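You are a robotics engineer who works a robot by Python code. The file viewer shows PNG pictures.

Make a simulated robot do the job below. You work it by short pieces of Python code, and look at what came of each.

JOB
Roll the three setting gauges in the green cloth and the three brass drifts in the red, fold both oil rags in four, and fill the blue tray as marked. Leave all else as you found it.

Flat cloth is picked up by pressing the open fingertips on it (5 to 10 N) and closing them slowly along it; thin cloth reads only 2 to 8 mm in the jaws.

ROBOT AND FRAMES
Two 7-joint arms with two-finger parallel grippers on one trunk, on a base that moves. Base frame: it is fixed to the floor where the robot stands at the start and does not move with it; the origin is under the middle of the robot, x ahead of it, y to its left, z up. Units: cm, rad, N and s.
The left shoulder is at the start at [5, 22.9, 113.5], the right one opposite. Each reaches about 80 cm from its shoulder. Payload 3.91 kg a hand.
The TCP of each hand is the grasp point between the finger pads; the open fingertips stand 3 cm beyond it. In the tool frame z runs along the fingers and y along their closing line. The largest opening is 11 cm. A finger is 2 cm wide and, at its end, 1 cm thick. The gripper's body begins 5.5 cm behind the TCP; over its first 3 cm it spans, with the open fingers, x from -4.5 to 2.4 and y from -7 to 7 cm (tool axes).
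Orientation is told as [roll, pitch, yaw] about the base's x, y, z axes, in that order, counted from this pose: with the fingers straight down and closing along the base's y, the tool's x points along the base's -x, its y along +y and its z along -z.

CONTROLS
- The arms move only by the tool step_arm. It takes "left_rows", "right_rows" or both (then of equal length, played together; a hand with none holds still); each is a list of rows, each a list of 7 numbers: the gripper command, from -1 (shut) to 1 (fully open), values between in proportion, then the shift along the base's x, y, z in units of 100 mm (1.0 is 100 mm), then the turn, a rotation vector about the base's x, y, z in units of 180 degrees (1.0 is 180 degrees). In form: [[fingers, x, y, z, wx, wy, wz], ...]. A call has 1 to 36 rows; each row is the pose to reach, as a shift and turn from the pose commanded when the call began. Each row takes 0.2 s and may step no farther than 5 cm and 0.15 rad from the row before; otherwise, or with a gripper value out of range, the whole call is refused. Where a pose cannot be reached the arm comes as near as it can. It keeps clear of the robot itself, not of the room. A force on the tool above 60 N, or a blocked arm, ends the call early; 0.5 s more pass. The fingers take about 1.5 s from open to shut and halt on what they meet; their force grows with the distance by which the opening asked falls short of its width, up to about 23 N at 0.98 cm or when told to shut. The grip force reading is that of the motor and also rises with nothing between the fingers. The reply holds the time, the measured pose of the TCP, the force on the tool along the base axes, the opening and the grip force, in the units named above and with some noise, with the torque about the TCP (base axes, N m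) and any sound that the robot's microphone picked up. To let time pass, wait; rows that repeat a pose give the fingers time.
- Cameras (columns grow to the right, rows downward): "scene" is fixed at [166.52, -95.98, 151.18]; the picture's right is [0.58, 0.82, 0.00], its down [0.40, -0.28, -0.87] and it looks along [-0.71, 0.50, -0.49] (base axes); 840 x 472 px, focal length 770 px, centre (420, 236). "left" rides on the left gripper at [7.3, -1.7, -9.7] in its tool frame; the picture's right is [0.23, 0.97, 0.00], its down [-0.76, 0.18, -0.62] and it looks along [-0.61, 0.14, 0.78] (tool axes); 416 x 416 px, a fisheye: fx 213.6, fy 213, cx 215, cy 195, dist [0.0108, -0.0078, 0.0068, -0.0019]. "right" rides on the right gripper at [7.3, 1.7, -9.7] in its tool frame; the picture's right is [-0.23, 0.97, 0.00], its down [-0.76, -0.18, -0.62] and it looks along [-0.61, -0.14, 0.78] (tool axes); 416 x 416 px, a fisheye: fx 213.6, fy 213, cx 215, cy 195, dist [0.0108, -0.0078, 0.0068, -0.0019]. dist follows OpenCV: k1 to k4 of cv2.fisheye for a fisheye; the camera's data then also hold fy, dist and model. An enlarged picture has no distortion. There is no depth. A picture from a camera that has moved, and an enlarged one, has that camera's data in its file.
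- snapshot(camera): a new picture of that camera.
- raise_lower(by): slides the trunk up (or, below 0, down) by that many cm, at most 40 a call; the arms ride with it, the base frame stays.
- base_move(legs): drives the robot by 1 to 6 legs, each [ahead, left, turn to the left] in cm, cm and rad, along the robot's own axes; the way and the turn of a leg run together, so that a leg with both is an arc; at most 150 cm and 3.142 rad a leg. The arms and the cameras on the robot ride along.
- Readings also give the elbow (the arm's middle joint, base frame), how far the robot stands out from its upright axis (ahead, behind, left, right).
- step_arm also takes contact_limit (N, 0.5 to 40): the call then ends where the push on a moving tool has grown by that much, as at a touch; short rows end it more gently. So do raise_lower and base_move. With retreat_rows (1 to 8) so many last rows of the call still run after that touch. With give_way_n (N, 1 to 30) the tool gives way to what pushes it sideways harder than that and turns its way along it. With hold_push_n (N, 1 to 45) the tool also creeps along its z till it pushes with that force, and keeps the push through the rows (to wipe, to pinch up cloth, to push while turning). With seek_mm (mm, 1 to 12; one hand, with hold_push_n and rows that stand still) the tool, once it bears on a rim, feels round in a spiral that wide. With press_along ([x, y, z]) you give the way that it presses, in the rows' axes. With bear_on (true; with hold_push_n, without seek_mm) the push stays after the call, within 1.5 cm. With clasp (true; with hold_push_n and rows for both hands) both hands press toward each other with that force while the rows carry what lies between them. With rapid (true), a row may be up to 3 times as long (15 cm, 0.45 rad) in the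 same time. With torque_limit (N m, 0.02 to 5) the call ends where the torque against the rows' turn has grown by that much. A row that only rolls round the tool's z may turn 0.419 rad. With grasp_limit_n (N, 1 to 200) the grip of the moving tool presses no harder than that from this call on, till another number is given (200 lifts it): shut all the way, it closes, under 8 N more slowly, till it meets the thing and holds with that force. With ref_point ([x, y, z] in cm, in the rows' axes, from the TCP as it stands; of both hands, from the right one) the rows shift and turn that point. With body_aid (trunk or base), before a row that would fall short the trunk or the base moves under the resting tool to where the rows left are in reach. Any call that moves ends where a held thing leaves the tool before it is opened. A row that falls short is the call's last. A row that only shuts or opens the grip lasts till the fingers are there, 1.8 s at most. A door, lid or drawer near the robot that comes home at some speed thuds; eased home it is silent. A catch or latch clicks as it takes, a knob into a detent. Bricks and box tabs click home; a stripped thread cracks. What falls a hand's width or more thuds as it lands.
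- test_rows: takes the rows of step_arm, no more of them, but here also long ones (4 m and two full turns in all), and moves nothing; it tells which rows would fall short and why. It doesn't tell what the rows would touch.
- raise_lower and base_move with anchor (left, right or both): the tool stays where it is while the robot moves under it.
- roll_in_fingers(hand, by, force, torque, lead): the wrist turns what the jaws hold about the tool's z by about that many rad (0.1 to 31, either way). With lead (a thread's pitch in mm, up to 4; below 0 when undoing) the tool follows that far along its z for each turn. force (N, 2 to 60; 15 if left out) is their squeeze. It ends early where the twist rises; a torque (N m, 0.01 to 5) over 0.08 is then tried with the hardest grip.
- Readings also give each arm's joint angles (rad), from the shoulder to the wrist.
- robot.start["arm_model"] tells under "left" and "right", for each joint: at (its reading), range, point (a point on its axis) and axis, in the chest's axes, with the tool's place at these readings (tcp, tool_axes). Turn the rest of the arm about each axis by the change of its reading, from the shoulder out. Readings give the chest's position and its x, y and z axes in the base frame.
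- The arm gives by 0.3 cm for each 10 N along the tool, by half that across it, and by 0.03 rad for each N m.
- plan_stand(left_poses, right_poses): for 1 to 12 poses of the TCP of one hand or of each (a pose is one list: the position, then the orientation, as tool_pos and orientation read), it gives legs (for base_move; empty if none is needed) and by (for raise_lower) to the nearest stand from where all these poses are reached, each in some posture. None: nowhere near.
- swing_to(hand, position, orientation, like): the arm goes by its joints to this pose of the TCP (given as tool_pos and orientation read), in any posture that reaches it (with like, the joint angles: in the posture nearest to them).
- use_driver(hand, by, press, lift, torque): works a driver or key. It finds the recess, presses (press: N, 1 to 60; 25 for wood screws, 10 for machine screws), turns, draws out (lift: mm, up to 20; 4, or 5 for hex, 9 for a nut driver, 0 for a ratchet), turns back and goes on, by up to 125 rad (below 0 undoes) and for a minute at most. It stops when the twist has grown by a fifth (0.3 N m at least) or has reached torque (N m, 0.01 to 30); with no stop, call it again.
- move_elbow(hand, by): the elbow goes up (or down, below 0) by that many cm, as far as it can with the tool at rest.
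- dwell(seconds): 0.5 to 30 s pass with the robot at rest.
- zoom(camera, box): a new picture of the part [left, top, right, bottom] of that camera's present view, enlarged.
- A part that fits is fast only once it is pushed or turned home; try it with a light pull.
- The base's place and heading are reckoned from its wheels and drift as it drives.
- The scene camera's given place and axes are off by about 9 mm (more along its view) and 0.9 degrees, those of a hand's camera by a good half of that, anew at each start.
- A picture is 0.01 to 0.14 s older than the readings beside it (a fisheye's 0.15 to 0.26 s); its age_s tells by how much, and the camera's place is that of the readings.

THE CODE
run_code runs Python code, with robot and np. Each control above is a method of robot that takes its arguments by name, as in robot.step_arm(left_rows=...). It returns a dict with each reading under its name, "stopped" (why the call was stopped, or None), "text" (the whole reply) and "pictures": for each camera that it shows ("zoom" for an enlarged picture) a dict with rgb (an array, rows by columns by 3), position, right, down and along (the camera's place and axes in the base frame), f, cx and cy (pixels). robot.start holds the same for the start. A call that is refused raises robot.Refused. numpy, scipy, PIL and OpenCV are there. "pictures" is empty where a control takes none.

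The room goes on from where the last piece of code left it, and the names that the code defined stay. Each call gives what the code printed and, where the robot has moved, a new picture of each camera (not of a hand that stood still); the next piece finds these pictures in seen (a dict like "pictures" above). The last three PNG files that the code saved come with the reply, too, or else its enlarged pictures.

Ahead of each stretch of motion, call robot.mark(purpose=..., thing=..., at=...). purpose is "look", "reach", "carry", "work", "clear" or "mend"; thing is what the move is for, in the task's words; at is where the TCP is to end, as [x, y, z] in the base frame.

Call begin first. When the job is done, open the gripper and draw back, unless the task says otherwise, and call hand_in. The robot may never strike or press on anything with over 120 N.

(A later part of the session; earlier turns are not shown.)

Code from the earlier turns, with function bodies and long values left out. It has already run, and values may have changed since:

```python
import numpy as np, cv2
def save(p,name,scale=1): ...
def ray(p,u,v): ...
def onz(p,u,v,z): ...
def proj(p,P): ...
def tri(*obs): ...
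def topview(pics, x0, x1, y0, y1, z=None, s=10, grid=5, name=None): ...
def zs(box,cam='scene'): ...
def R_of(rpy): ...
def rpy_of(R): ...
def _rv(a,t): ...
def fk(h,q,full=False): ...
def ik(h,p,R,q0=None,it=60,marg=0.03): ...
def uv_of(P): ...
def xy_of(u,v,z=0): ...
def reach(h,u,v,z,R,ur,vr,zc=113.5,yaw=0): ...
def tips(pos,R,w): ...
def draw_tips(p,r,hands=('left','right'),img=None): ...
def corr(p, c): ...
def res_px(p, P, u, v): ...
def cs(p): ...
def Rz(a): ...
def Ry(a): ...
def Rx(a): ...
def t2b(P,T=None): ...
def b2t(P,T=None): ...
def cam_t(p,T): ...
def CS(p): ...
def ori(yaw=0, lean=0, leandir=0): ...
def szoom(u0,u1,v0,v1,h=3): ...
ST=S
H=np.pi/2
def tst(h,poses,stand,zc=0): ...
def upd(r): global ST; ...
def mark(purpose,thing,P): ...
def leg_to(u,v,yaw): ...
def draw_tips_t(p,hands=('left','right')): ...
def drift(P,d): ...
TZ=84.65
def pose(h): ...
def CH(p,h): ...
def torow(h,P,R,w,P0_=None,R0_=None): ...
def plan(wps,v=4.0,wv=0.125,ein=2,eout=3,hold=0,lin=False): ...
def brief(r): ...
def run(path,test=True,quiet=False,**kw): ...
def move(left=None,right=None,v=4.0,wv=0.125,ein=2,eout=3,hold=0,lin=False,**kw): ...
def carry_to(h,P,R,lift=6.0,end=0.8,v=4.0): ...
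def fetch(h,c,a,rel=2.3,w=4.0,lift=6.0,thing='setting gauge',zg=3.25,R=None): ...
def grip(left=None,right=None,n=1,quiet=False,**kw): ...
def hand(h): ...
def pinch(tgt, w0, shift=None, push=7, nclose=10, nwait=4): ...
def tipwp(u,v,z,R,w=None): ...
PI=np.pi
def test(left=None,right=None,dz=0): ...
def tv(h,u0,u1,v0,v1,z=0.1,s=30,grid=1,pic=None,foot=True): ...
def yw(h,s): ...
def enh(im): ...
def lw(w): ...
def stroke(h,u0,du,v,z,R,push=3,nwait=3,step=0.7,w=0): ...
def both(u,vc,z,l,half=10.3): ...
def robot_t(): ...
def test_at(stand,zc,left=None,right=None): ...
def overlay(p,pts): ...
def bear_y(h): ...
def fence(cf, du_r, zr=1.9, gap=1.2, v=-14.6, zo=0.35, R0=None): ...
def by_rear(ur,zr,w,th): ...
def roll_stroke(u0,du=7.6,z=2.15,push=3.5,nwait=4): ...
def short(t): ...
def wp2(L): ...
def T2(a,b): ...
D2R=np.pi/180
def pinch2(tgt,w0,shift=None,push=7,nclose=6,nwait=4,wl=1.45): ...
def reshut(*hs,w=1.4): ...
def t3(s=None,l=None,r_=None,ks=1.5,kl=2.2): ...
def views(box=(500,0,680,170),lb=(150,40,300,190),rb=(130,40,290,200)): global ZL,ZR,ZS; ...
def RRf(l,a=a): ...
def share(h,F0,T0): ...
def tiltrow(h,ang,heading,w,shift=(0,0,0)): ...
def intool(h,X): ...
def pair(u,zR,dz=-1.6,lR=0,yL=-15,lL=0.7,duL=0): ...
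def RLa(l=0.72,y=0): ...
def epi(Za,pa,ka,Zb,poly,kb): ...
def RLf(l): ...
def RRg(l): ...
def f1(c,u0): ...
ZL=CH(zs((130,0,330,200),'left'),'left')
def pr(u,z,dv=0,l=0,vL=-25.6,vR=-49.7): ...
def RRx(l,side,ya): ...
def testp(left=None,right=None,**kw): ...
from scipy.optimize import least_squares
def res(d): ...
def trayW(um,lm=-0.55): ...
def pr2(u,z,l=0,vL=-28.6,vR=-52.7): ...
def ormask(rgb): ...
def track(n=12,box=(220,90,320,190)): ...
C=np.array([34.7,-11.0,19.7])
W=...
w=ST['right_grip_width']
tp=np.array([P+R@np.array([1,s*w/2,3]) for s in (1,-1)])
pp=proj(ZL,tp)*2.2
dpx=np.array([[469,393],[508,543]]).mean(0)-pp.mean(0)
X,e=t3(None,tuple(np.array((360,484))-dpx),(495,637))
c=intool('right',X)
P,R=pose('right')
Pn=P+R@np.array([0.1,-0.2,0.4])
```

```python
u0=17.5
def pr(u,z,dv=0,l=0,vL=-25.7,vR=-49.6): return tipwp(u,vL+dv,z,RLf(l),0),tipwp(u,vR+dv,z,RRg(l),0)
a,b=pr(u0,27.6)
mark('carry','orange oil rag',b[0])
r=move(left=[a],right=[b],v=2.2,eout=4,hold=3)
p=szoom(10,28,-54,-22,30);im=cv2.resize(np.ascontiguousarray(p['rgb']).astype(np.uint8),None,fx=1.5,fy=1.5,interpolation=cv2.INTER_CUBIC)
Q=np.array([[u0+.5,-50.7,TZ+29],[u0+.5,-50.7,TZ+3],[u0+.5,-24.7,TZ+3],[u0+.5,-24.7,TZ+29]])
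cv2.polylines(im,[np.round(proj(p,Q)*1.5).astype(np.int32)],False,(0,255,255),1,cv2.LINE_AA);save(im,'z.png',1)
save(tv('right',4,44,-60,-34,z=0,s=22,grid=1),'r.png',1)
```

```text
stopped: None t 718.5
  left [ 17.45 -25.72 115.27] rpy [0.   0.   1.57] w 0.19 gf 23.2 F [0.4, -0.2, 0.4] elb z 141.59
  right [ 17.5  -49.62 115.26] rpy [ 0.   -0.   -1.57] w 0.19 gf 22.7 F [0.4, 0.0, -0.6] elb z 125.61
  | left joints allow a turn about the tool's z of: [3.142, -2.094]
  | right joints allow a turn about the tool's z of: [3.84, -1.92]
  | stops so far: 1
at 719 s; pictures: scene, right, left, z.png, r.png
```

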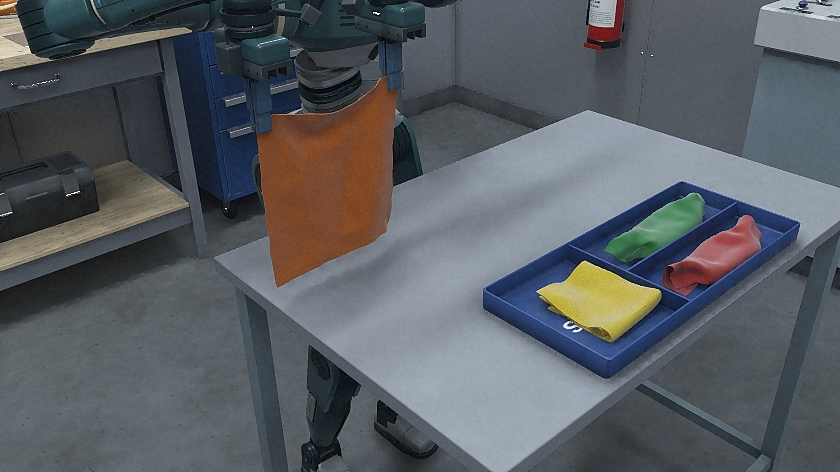

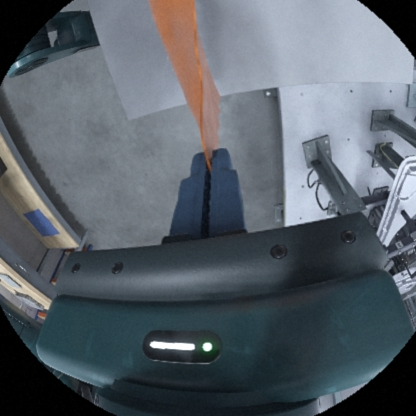

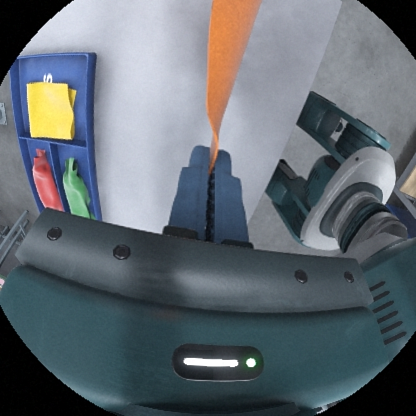

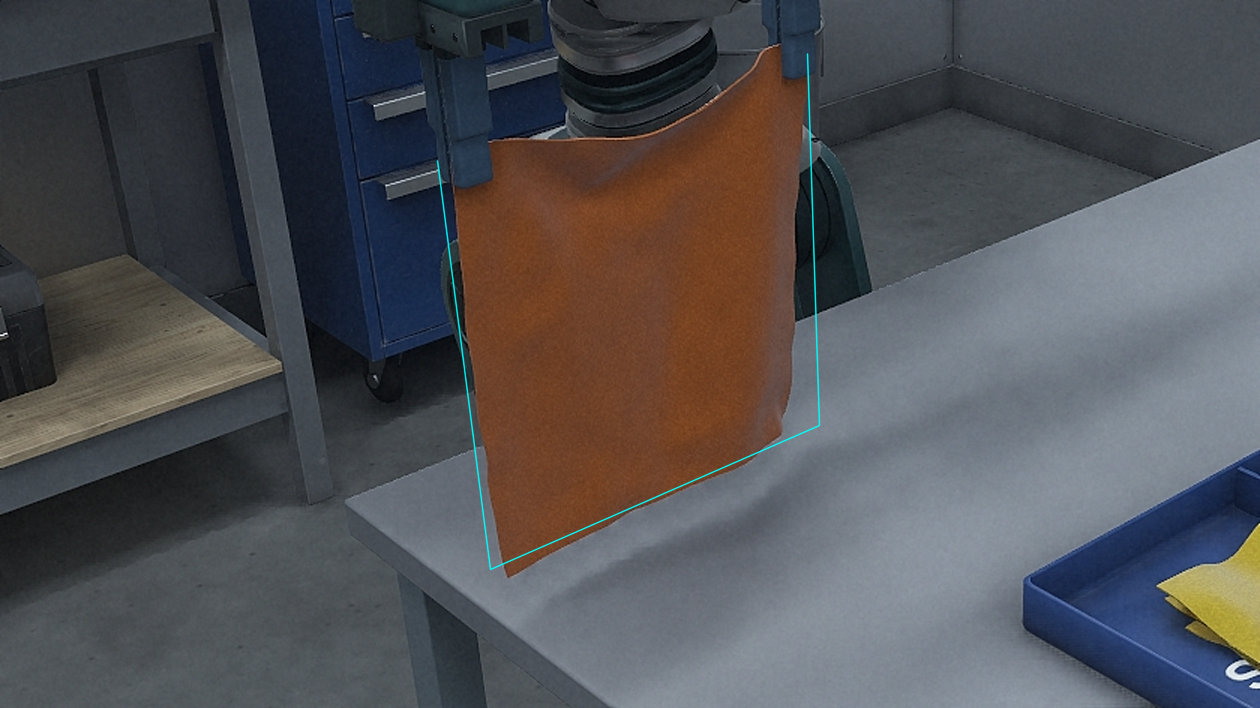

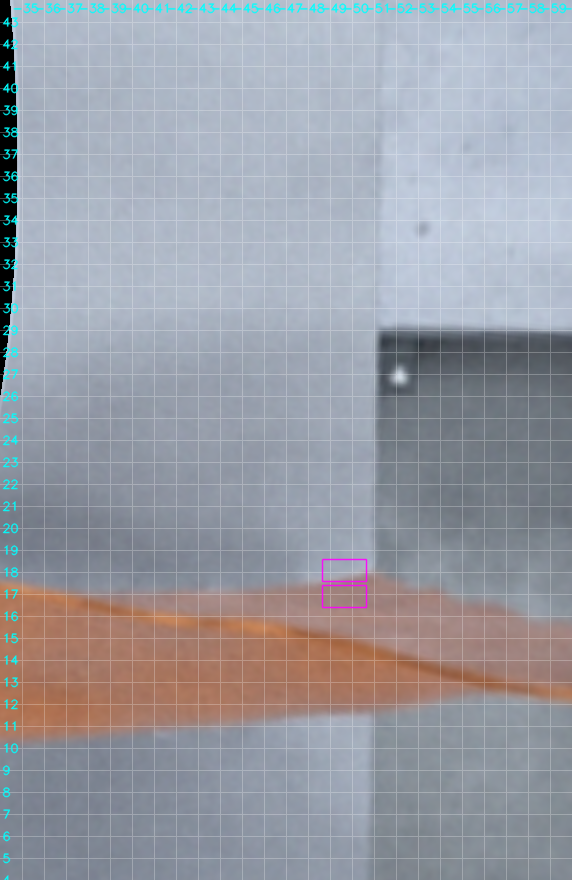

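```python
W=[pr(u0+2.6,24.9),pr(u0+6.0,22.5,-1.0),pr(u0+11.5,17.2,-3.6),pr(u0+17,10.8,-3.4)]
mark('work','orange oil rag, first fold',W[-1][1][0])
r=move(left=[w[0] for w in W],right=[w[1] for w in W],v=[1.6,1.6,1.8,1.8],hold=1)
p=szoom(10,40,-58,-24,12);save(p['rgb'],'z.png',1.5)
save(tv('right',10,42,-60,-34,z=0.2,s=28,grid=1),'r.png',1)
save(tv('left',10,42,-48,-22,z=0.2,s=28,grid=1),'l.png',1)
```

```text
NOT RUN: left hand would fall short: row 16, 17, 18 (row 16: joint 2 at its end (1 is at the shoulder); short by 0.8 cm and 0.0 rad; no clear posture reaches the last pose from here; it does with the base 10.0 cm ahead and 0.0 to the left; it does with the tool turned by [0.017, -0.262, 0.0] rad about the base axes; with body_aid the robot looks for a place from which the rows are in reach)
Traceback (most recent call last):
  File "code253", line 3, in <module>
    r=move(left=[w[0] for w in W],right=[w[1] for w in W],v=[1.6,1.6,1.8,1.8],hold=1)
  File "code17", line 54, in move
    return run(plan({h:w for h,w in (('left',left),('right',right)) if w is not None},v,wv,ein,eout,hold,lin),**kw)
  File "code17", line 44, in run
    if 'every row is in reach' not in t: print('NOT RUN:',t); raise RuntimeError('reach')
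                                                              ^^^^^^^^^^^^^^^^^^^^^^^^^^^
RuntimeError: reach
at 719 s; pictures: scene
```

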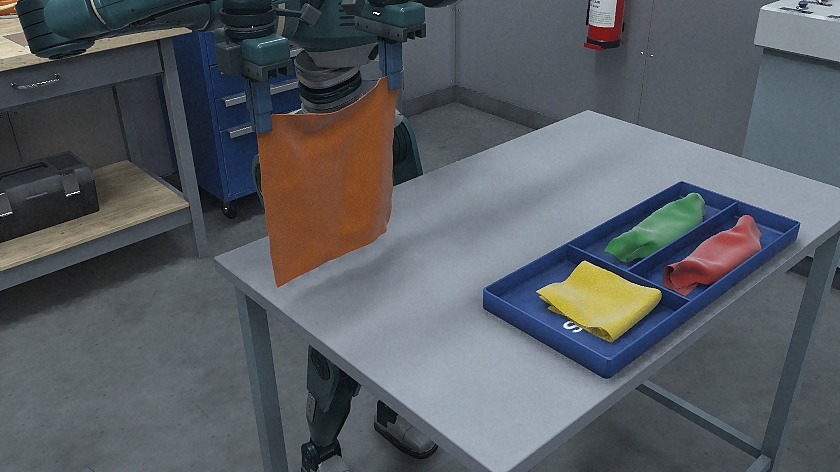

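```python
for lf in (-0.15,-0.28):
    W=[pr(u0+2.6,24.9),pr(u0+6.0,22.5,-1.0),pr(u0+11.5,17.2,-3.6,lf/2),pr(u0+16.7,10.8,-3.4,lf)]
    Wb=[pr(u0+13,9,-3.4,-0.3),pr(u0+9,6,-3.2,-0.42),pr(u0+4,1.7,-3,-0.55),pr(u0+2,1.7,-3,-0.55)]
    t=testp([w[0] for w in W],[w[1] for w in W],v=[1.6,1.6,1.8,1.8],hold=1);t2=testp([w[0] for w in W+Wb],[w[1] for w in W+Wb],v=1.7);print(lf,t,t2)
    if t=='OK': break
if t=='OK':
    mark('work','orange oil rag, first fold',W[-1][1][0])
    r=move(left=[w[0] for w in W],right=[w[1] for w in W],v=[1.6,1.6,1.8,1.8],hold=1)
    p=szoom(10,40,-58,-24,12);save(p['rgb'],'z.png',1.5)
    save(tv('right',10,42,-60,-34,z=0.2,s=28,grid=1),'r.png',1)
    save(tv('left',10,42,-48,-22,z=0.2,s=28,grid=1),'l.png',1)
```

```text
-0.15 OK OK
stopped: None t 722.8
  left [ 33.76 -29.08  98.38] rpy [-0.15 -0.    1.57] w 0.19 gf 23.6 F [0.3, 0.0, -0.1] elb z 125.58
  right [ 33.82 -53.05  98.4 ] rpy [ 0.15 -0.   -1.57] w 0.19 gf 22.9 F [0.2, 0.0, -0.1] elb z 126.29
  | left joints allow a turn about the tool's z of: [2.618, -3.316]
  | right joints allow a turn about the tool's z of: [4.189, -1.745]
  | stops so far: 1
at 723 s; pictures: scene, right, left, z.png, r.png, l.png
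```

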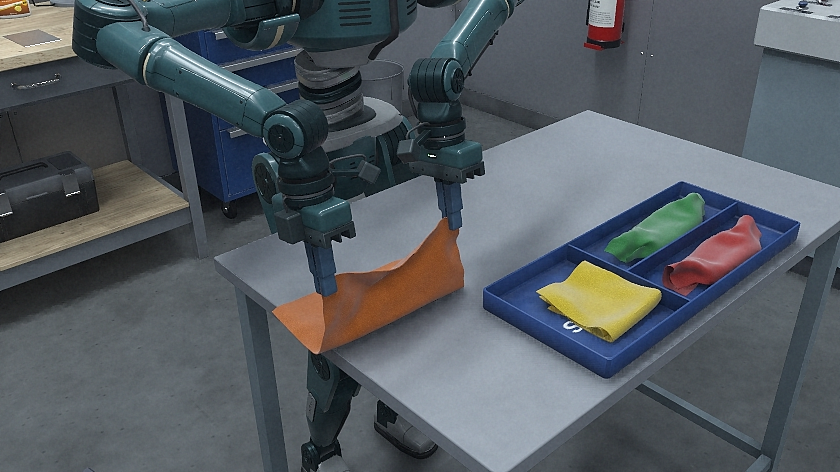

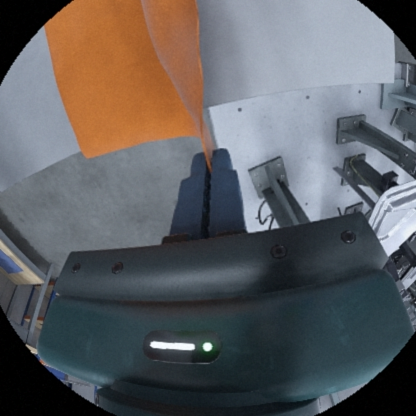

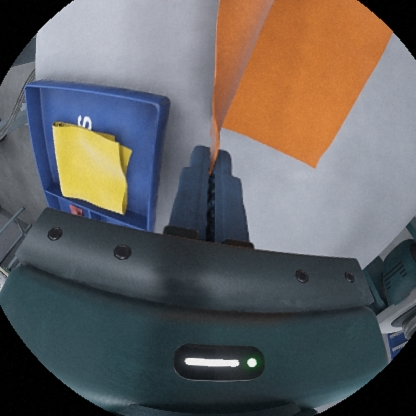

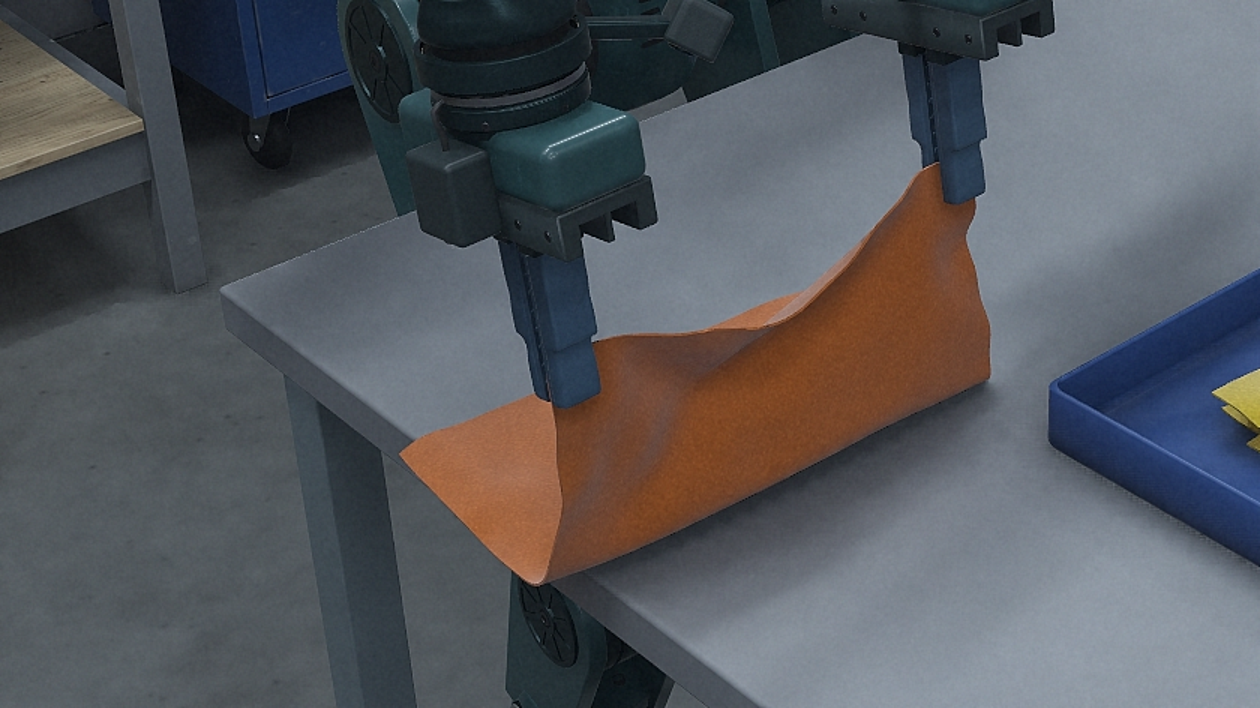

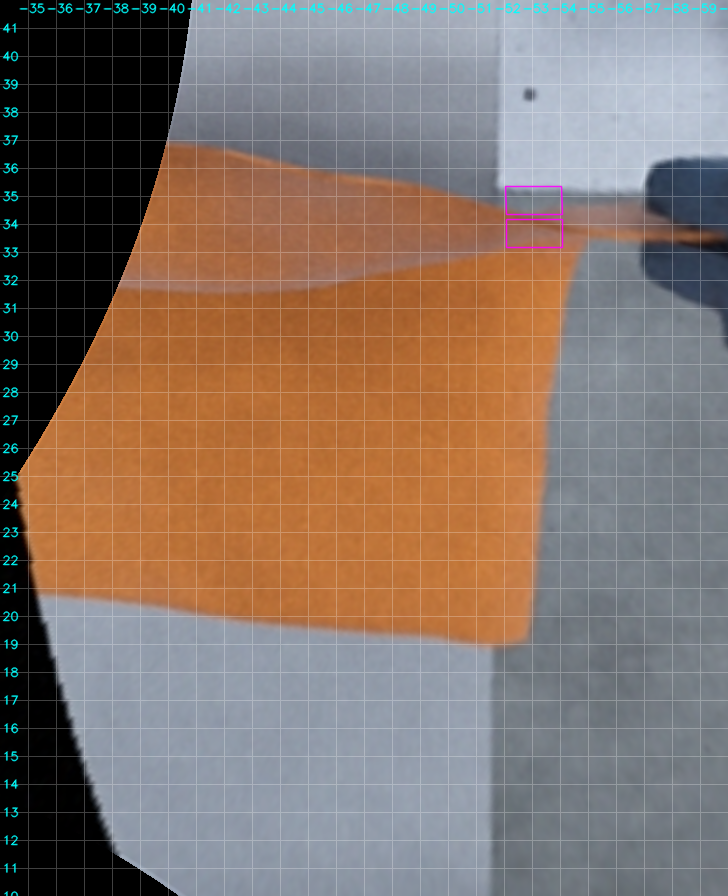

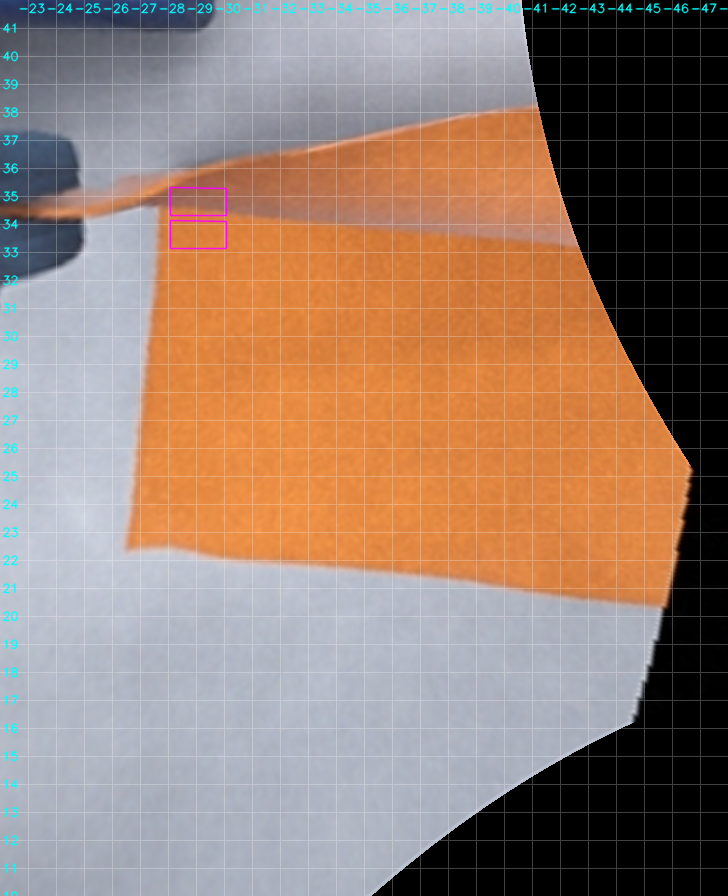

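```python
cR,cL=19.0,22.5;ya=-0.1
prof=[(11.3,9.3,-0.28),(8.2,7.3,-0.4),(4.8,4.5,-0.52),(2.7,2.7,-0.58),(1.6,1.6,-0.6)]
ks=(0.3,0.55,0.8,0.93,1)
ok=False
for sc in (1,0.88,0.75):
    L=[tipwp(cL+d-(1-k)*1.2,-29.1+k*1.2,z,ori(H+ya*k,l*sc,ya*k),0) for (d,z,l),k in zip(prof,ks)]
    Rr=[tipwp(cR+d+(1-k)*1.5,-53.0+k*0.7,z,RRx(l*sc,0,ya*k),0) for (d,z,l),k in zip(prof,ks)]
    t=testp(L,Rr,v=1.6,wv=0.09,hold=1);print(sc,t)
    if t=='OK': ok=True;break
if ok:
    mark('work','orange oil rag, first fold',Rr[-1][0])
    r=move(left=L,right=Rr,v=1.6,wv=0.09,hold=1)
    p=szoom(12,40,-58,-24,6);save(p['rgb'],'z.png',1.5)
    save(tv('right',12,40,-60,-34,z=0.2,s=30,grid=1),'r.png',1)
    save(tv('left',12,40,-48,-22,z=0.2,s=30,grid=1),'l.png',1)
```

```text
1 OK
stopped: None t 726.2
  left [ 22.45 -27.71  88.82] rpy [-0.6   0.    1.47] w 0.19 gf 22.9 F [0.3, -0.2, 0.2] elb z 116.97
  right [ 18.81 -52.08  88.7 ] rpy [ 0.61  0.   -1.67] w 0.19 gf 23.0 F [0.4, -0.4, -0.4] elb z 123.19
  | left joints allow a turn about the tool's z of: [3.491, -2.967]
  | right joints allow a turn about the tool's z of: [3.316, -2.793]
  | stops so far: 1
at 726 s; pictures: scene, right, left, z.png, r.png, l.png
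```

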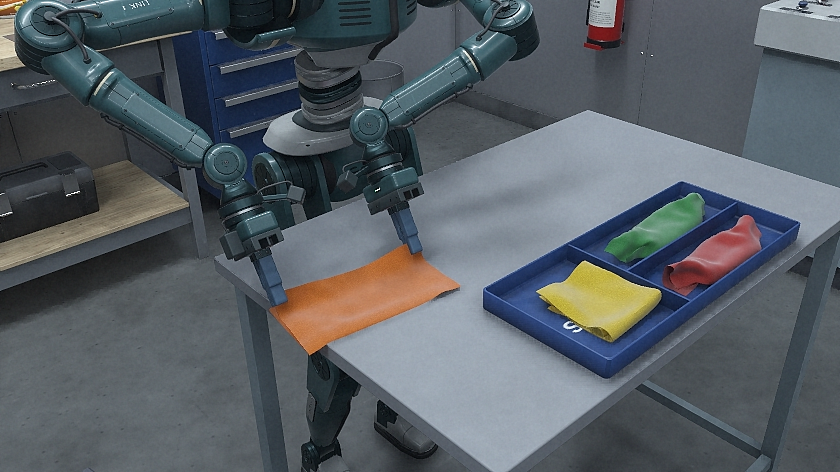

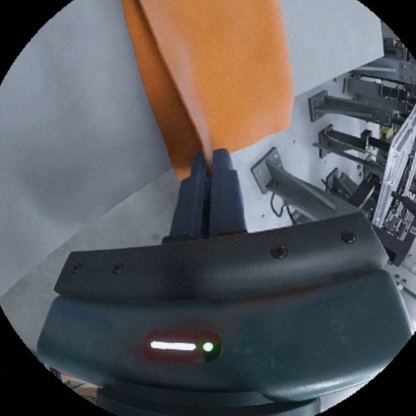

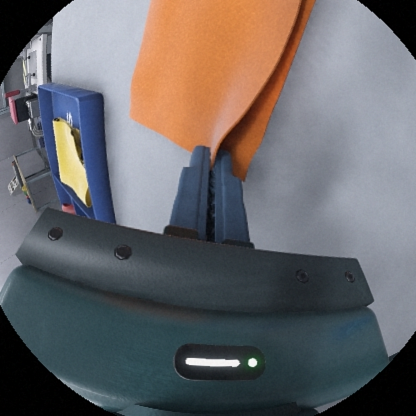

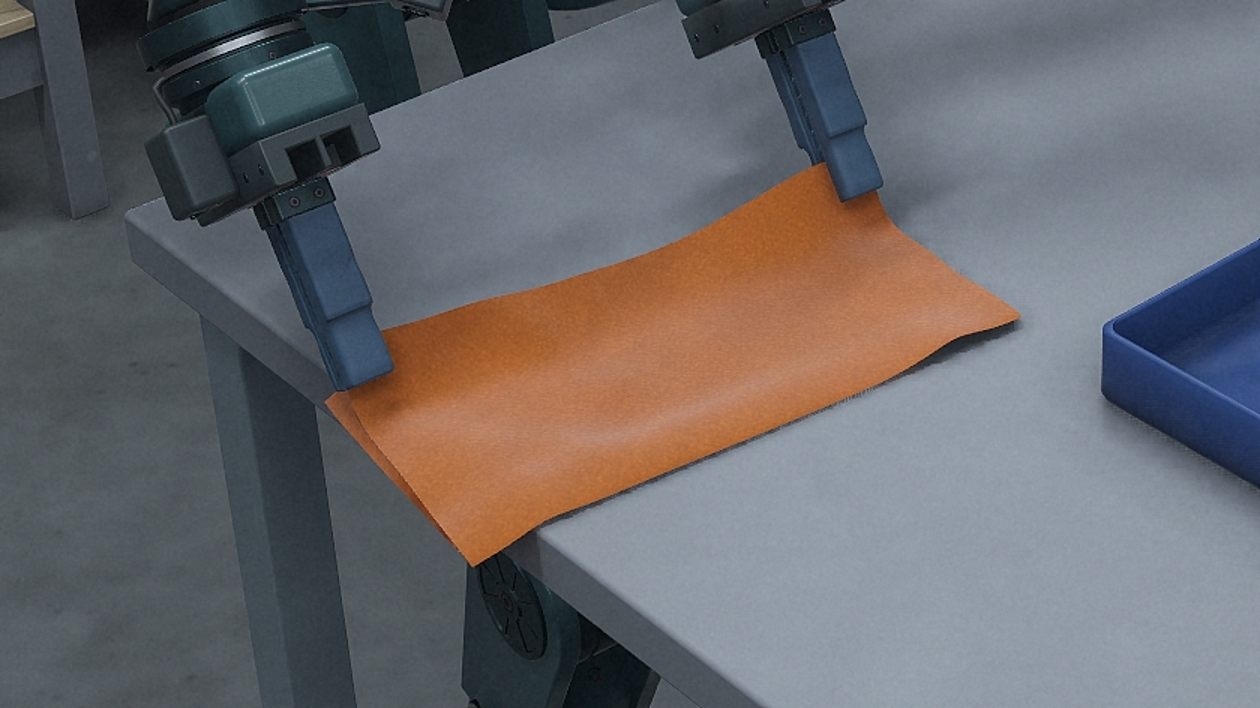

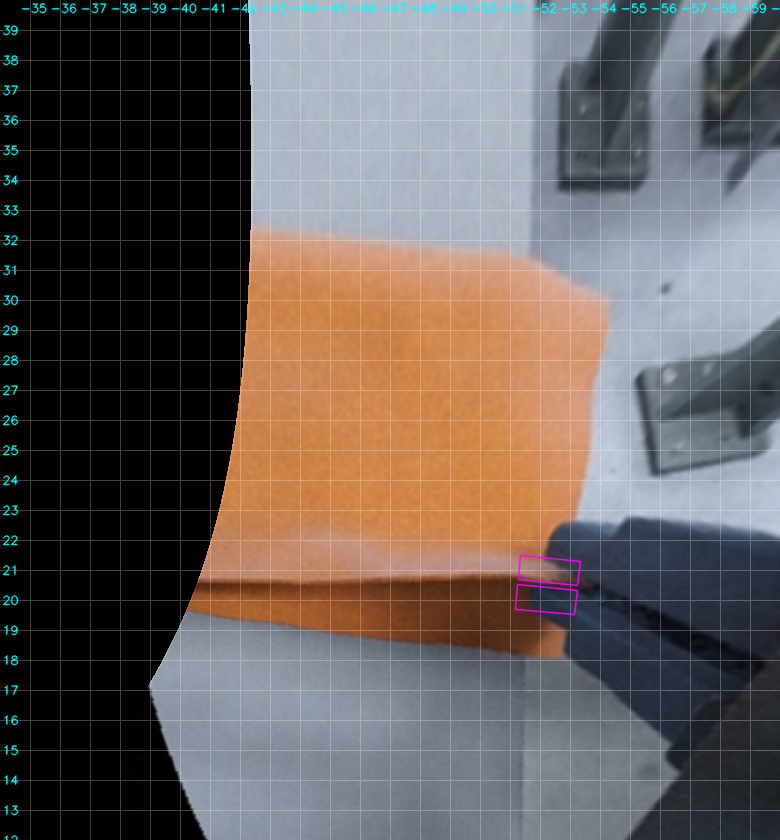

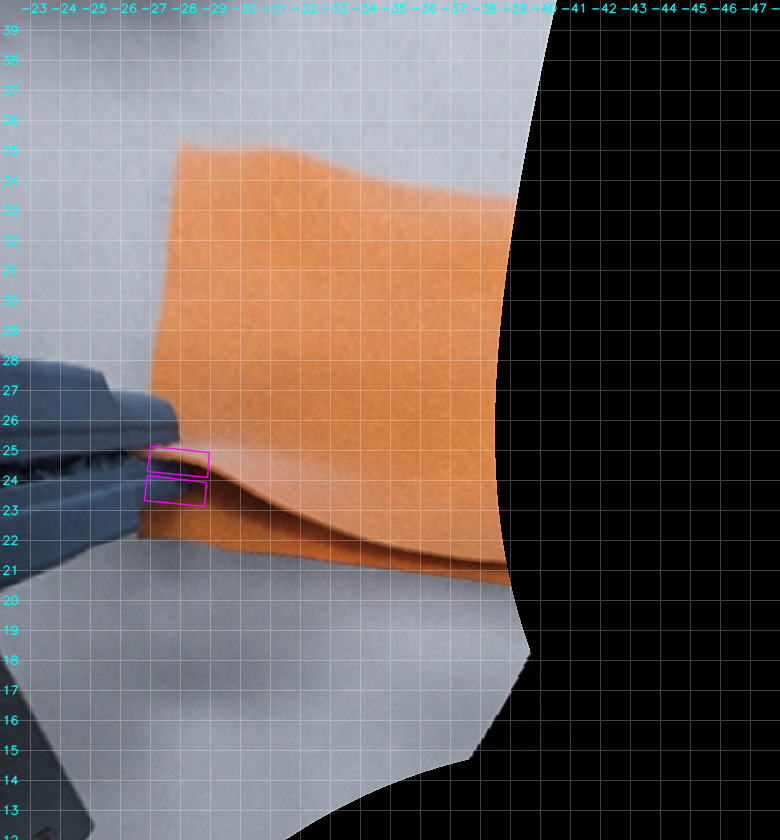

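```python
RLc=pose('left')[1];RRc=pose('right')[1]
Rs=ori(-PI+ya,H,-H+ya)
L=[tipwp(24.2,-24.3,2.1,RLc,1.5),tipwp(25,-18,8,ori(H,-0.25,0),1.5),tipwp(27,-12,15,ori(H,0.45,H),1.5)]
Rr=[tipwp(20.4,-55.8,2.0,RRx(-0.55,0.1,ya),1.5),tipwp(22.5,-59,2.5,ori(-135*D2R,0.75,-115*D2R),3),tipwp(23.8,-57.5,0.0,Rs,4.0)]
t=testp(L,Rr,v=[1.5,3,3]);print(t)
if t=='OK':
    mark('clear','orange oil rag',Rr[0][0])
    r=grip(left=1.5,right=1.5,n=1,quiet=True)
    mark('reach','orange oil rag, overhanging end',Rr[-1][0])
    r=move(left=L,right=Rr,v=[1.5,3,3],hold=1)
    ZS=CS(zs((200,265,380,375)));im=draw_tips_t(ZS,['right']);save(im,'z.png',1.5)
    ZR=CH(zs((110,60,310,260),'right'),'right');save(ZR['rgb'],'r.png',2.2)
    save(tv('left',14,40,-56,-22,z=0.3,s=28,grid=1),'l.png',1)
```

```text
right hand would fall short: row 19, 20, 21, 22, 23, 24, 25 (row 19: the arm is stretched; short by 0.3 cm and 0.052 rad
at 726 s; pictures: scene
```

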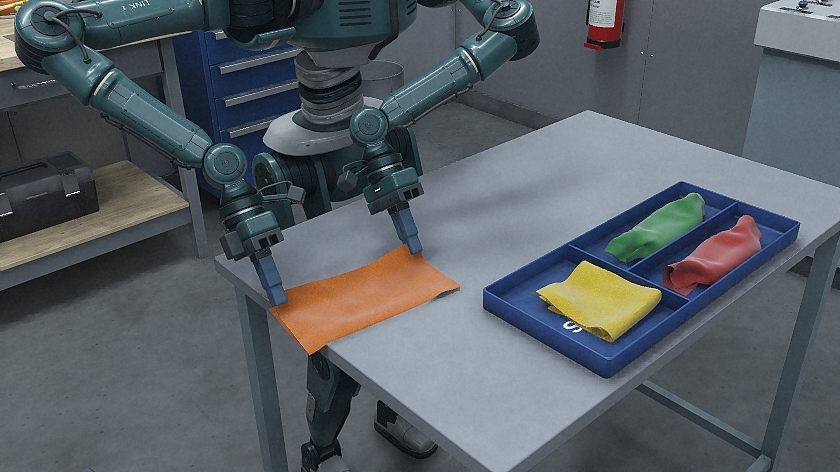

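```python
for st in [robot_t(),np.array([-13.5,-19,0]),np.array([-16,-23,0]),np.array([-20,-27.5,0])]:
  for zc in (124.1,118):
    for ln,hd in ((H,-0.1),(1.35,-0.1),(1.35,-0.3),(1.15,-0.2)):
        Rs_=ori(-PI+hd,ln,-H+hd)
        t=short(test_at(st,zc,None,[tipwp(22.5,-57,3,ori(-135*D2R,0.75,-115*D2R),3),tipwp(23.8,-56,0.0,Rs_,4.0),tipwp(24.3,-51.7,0.0,Rs_,4.0)]))
        print(st,zc,round(ln,2),hd,t[27:130] if t!='OK' else t)
        if t=='OK': break
```

```text
[-13.5  -11.21   0.  ] 124.1 1.57 -0.1 : row 18, 19, 20, 21, 22, 23, 24 (row 18: joint 6 at its end (1 is at the shoulder); short by 0.6 cm an
[-13.5  -11.21   0.  ] 124.1 1.35 -0.1 : row 19, 20, 21, 22 (row 19: the arm is stretched; short by 0.4 cm and 0.087 rad; another posture of t
[-13.5  -11.21   0.  ] 124.1 1.35 -0.3 OK
[-13.5  -11.21   0.  ] 118 1.57 -0.1 : row 20, 21, 22, 23 (row 20: joint 6 at its end (1 is at the shoulder); short by 0.5 cm and 0.105 rad;
[-13.5  -11.21   0.  ] 118 1.35 -0.1 OK
[-13.5 -19.    0. ] 124.1 1.57 -0.1 OK
[-13.5 -19.    0. ] 118 1.57 -0.1 OK
[-16 -23   0] 124.1 1.57 -0.1 OK
[-16 -23   0] 118 1.57 -0.1 OK
[-20.  -27.5   0. ] 124.1 1.57 -0.1 OK
[-20.  -27.5   0. ] 118 1.57 -0.1 OK
at 726 s; pictures: scene
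```

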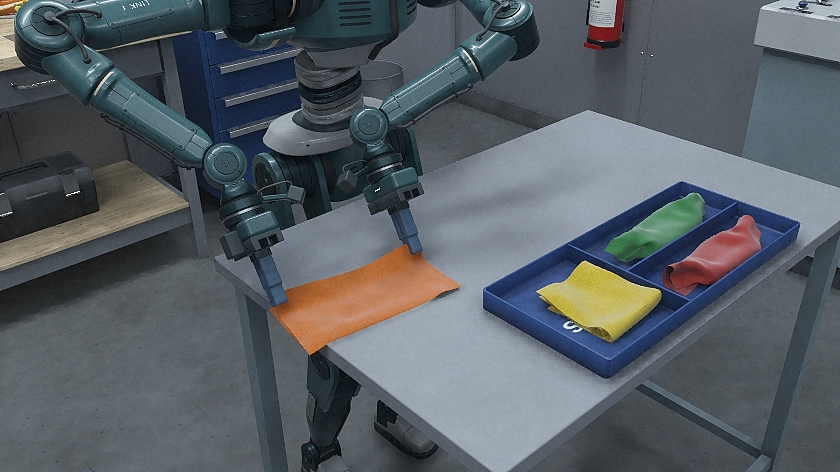

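```python
L=[tipwp(24.2,-24.3,2.1,RLc,1.5),tipwp(26,-12,12,ori(H,0.1,H),1.5)]
Rr=[tipwp(20.4,-55.8,2.0,RRx(-0.55,0.1,ya),1.5),tipwp(21.5,-56.5,3.0,ori(-112*D2R,0.6,-150*D2R),2.2)]
mark('clear','orange oil rag',Rr[0][0])
r=grip(left=1.5,right=1.5,n=1,quiet=True)
r=move(left=L,right=Rr,v=[1.5,3],quiet=True)
mark('reach','orange oil rag, overhanging end',tipwp(23.8,-57,0.0,Rs,4.0)[0])
r=upd(robot.base_move(legs=[leg_to(-13.8,-18.8,0)]));brief(r);print(robot_t())
Rr=[tipwp(23,-60,2,ori(-145*D2R,0.95,-108*D2R),3.2),tipwp(23.8,-57,0.0,Rs,4.0)]
t=testp(None,Rr,v=3,hold=1);print(t)
if t=='OK':
    r=move(right=Rr,v=3,hold=1)
    ZS=CS(zs((200,265,380,375)));im=draw_tips_t(ZS,['right']);save(im,'z.png',1.5)
    ZR=CH(zs((110,60,310,260),'right'),'right');save(ZR['rgb'],'r.png',2.2)
    save(tv('left',14,40,-56,-22,z=0.3,s=28,grid=1),'l.png',1)
```

```text
stopped: None t 731.8
  left [ 25.73 -19.3   99.52] rpy [-0.    0.1   1.57] w 1.51 gf 0.0 F [0.2, 0.3, 0.1] elb z 123.3
  right [ 19.67 -64.96  90.17] rpy [ 0.39  0.46 -1.86] w 2.11 gf 0.1 F [0.3, 0.0, -0.6] elb z 124.21
  | stops so far: 1
[-13.85 -19.15  -0.  ]
right hand would fall short: row 17, 18, 19, 20 (row 17: joint 6 at its end (1 is at the shoulder); short by 0.4 cm and
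at 732 s; pictures: scene, right, left
```

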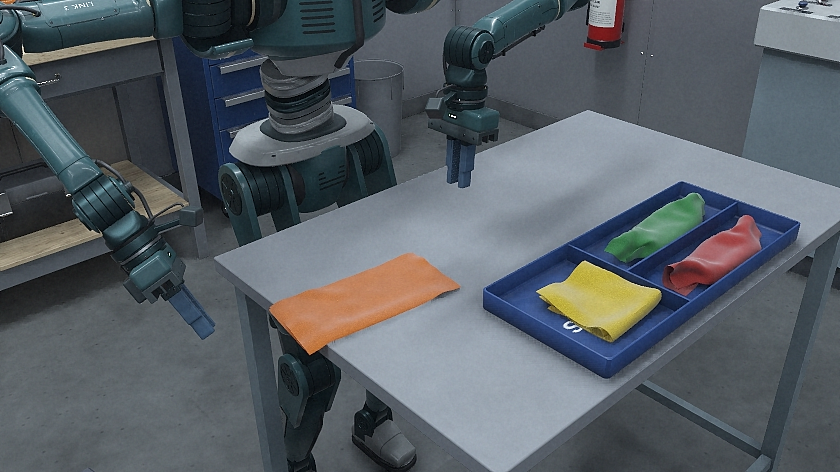

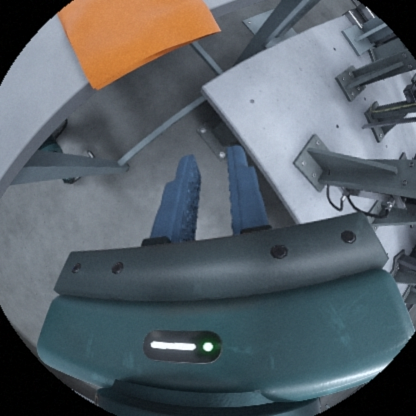

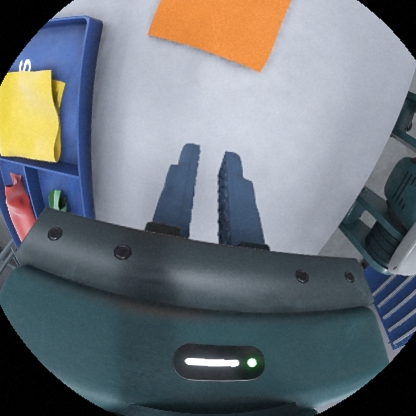

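```python
for ln,hd in ((H,-0.13),(1.5,-0.13),(1.43,-0.13),(1.36,-0.15)):
    Rs=ori(-PI+hd,ln,-H+hd);tpf=np.array([24.3,-51.7,0.1]);tp0=tpf-4.8*Rs[:,2]
    Rr=[tipwp(23,-59.5,2,ori(-145*D2R,0.95,-108*D2R),3.2),tipwp(*tp0,Rs,4.0)]
    t=testp(None,Rr,v=3,hold=1);t2=testp(None,Rr+[tipwp(*tpf,Rs,4.0)],v=3,hold=1);print(ln,t,t2)
    if t=='OK' and t2=='OK': break
if t=='OK':
    r=move(right=Rr,v=3,hold=1)
    ZS=CS(zs((200,265,380,375)));im=draw_tips_t(ZS,['right']);save(im,'z.png',1.5)
    ZR=CH(zs((110,60,310,260),'right'),'right');save(ZR['rgb'],'r.png',2.2)
    save(tv('left',14,40,-56,-22,z=0.3,s=28,grid=1),'l.png',1)
```

```text
1.5707963267948966 right hand would fall short: row 18, 19, 20 (row 18: joint 6 at its end (1 is at the shoulder); short by 0.3 cm and 0.07 right hand would fall short: row 18 (row 18: joint 6 at its end (1 is at the shoulder); short by 0.7 cm and 0.105 rad; a
1.5 OK OK
stopped: None t 735.8
  left [ 25.73 -19.31  99.52] rpy [-0.    0.1   1.57] w 1.51 gf 0.0 F [0.2, 0.3, 0.2] elb z 123.39
  right [ 23.29 -59.44  85.34] rpy [-1.49 -0.    3.01] w 4.1 gf 0.0 F [0.8, -0.2, -0.2] elb z 108.12
  | right joints allow a turn about the tool's z of: [4.014, -2.094]
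  | stops so far: 1
at 736 s; pictures: scene, right, z.png, r.png, l.png
```

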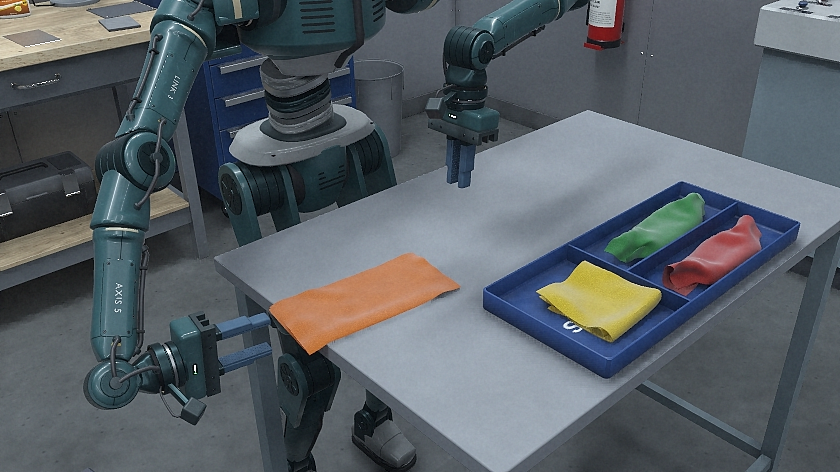

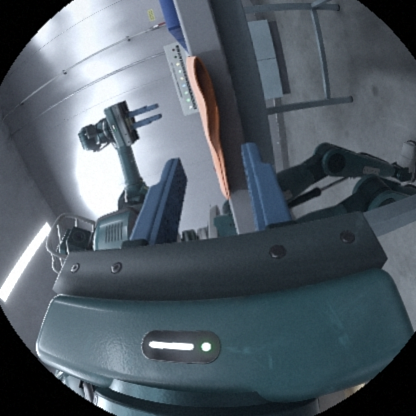

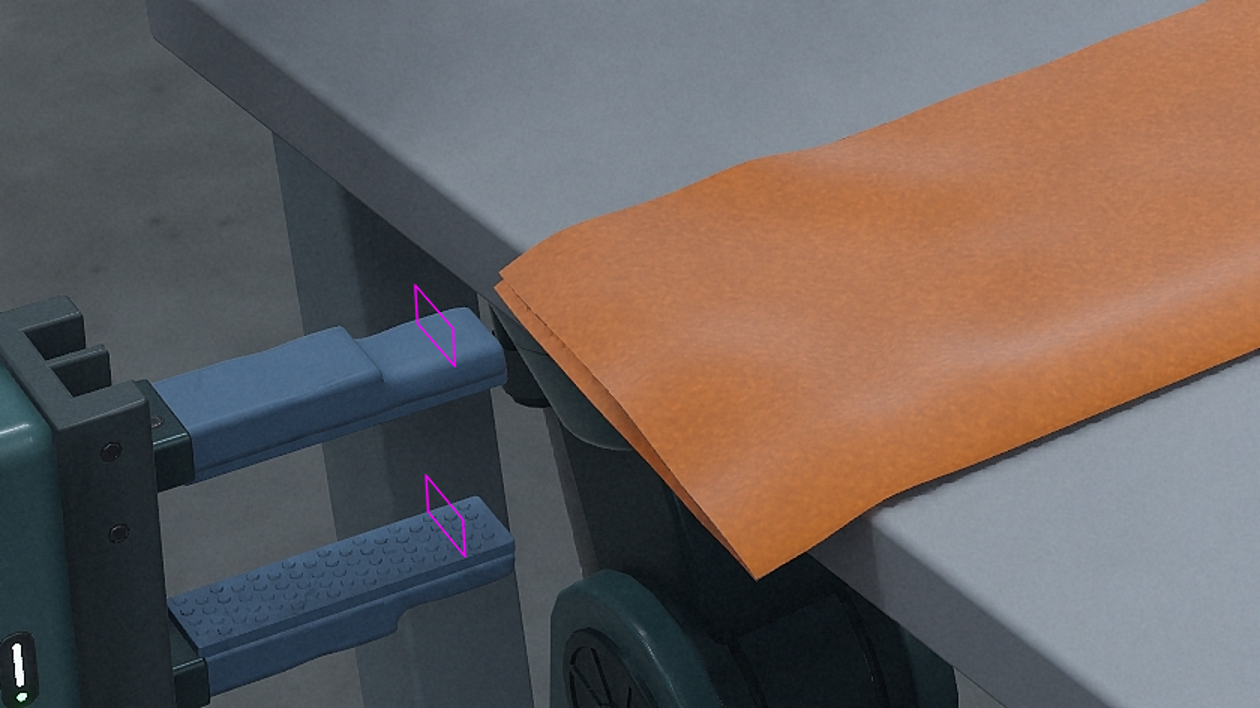

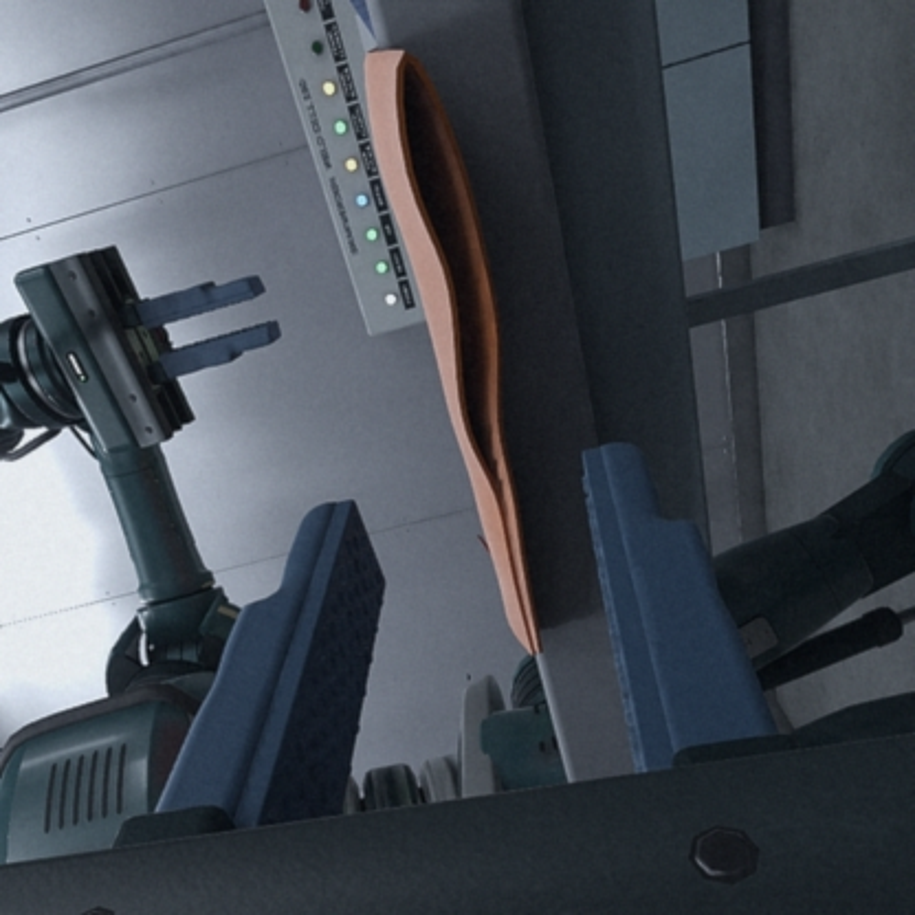

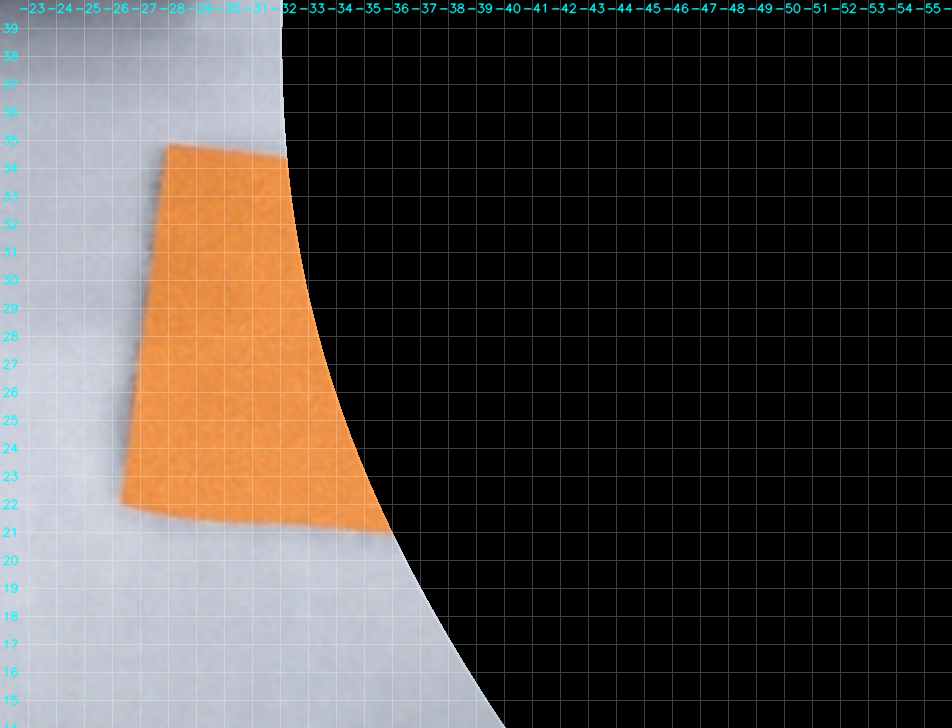

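```python
P,R=pose('right');w=ST['right_grip_width']
tp=[(P+R@np.array([1,-w/2,3]),(506,381)),(P+R@np.array([-1,w/2,3]),(476,496)),(P+R@np.array([1,w/2,3]),(513,539))]
prs=[((496,288),(537,656)),((757,579),(408,53))]
def res(d):
    o=[]
    for X,q in tp: o+=list((proj(ZS,(X+d)[None])[0]*1.5-np.array(q))/55)
    Z2=dict(ZR);Z2['position']=ZR['position']+d
    for s,r_ in prs:
        o1,d1=ray(ZS,s[0]/1.5,s[1]/1.5);o2,d2=ray(Z2,r_[0]/2.2,r_[1]/2.2);n=np.cross(d1,d2);o.append((o2-o1)@n/np.linalg.norm(n))
    return np.r_[o,0.15*d]
s=least_squares(res,np.zeros(3));print(s.x,res(s.x))
d=s.x;Z2=dict(ZR);Z2['position']=ZR['position']+d
for s_,r_ in prs:
    X,e=tri((ZS,s_[0]/1.5,s_[1]/1.5),(Z2,r_[0]/2.2,r_[1]/2.2));print(X-[0,0,TZ],e,R.T@(X-P-d)-[0,0,3])
for nm,poly,qs in (('top',[(500,273),(560,340),(620,405),(670,470),(715,520)],[(497,500),(465,420),(455,320)]),('low',[(496,288),(570,375),(640,455),(700,520)],[(510,480),(500,400),(497,320)])):
    for q in qs:
        b=epi(Z2,q,2.2,ZS,poly,1.5);print(nm,b[1],R.T@(b[1]+[0,0,TZ]-P-d)-[0,0,3])
for q in [(880,512),(1260,800),(520,252),(200,15)]: print(onz(ZS,q[0]/1.5,q[1]/1.5,TZ))
print('tips',P+d+3*R[:,2]-[0,0,TZ])
```

```text
[ 0.94  0.67 -0.36] [-0.02  0.07 -0.02 -0.04 -0.01 -0.01  0.05 -0.06  0.14  0.1  -0.05]
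[ 19.26 -52.3   -0.2 ] [0.03, 0.03] [-5.76  0.11  2.8 ]
[ 31.96 -53.78  -0.61] [0.03, 0.03] [7.02 0.47 3.01]
top [ 23.78 -52.56  -0.2 ] [-1.25  0.07  3.12]
top [ 25.8  -52.97   0.04] [ 0.81 -0.17  2.96]
top [ 27.79 -53.21  -0.27] [2.81 0.14 3.01]
low [ 24.27 -52.85  -0.6 ] [-0.72  0.49  2.93]
low [ 26.04 -53.02  -0.78] [1.06 0.65 3.01]
low [ 27.57 -53.06  -1.07] [2.57 0.93 3.19]
[ 32.58 -50.88  84.65]
[ 45.51 -50.84  84.65]
[ 18.6  -51.22  84.65]
[  3.84 -51.43  84.65]
tips [ 24.61 -55.81   0.1 ]
at 736 s; pictures: none, as the robot has not moved
```

```python
P1=P+R@np.array([0.7,-0.3,2.4]);Pn=P+R@np.array([0.75,-0.45,4.6])
print(Pn+d+3*R[:,2]-[0,0,TZ])
mark('reach','orange oil rag, overhanging end',Pn)
r=move(right=[(P1,R,3.6),(Pn,R,3.2)],v=[1.0,0.5],contact_limit=2.5)
p=CS(zs((235,280,355,360)));save(p['rgb'],'z.png',1.5)
ZR=CH(zs((150,90,290,230),'right'),'right');save(ZR['rgb'],'r.png',2.2)
```

```text
[ 25.96 -51.32   0.2 ]
stopped: None t 738.4
  left [ 25.72 -19.31  99.52] rpy [-0.    0.1   1.57] w 1.51 gf 0.2 F [0.3, 0.3, 0.1] elb z 123.3
  right [ 24.63 -55.01  85.42] rpy [-1.5   0.    3.01] w 3.21 gf 0.1 F [0.5, -0.4, -0.1] elb z 110.61
  | right joints allow a turn about the tool's z of: [4.014, -2.094]
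  | stops so far: 1
at 738 s; pictures: scene, right, z.png, r.png
```

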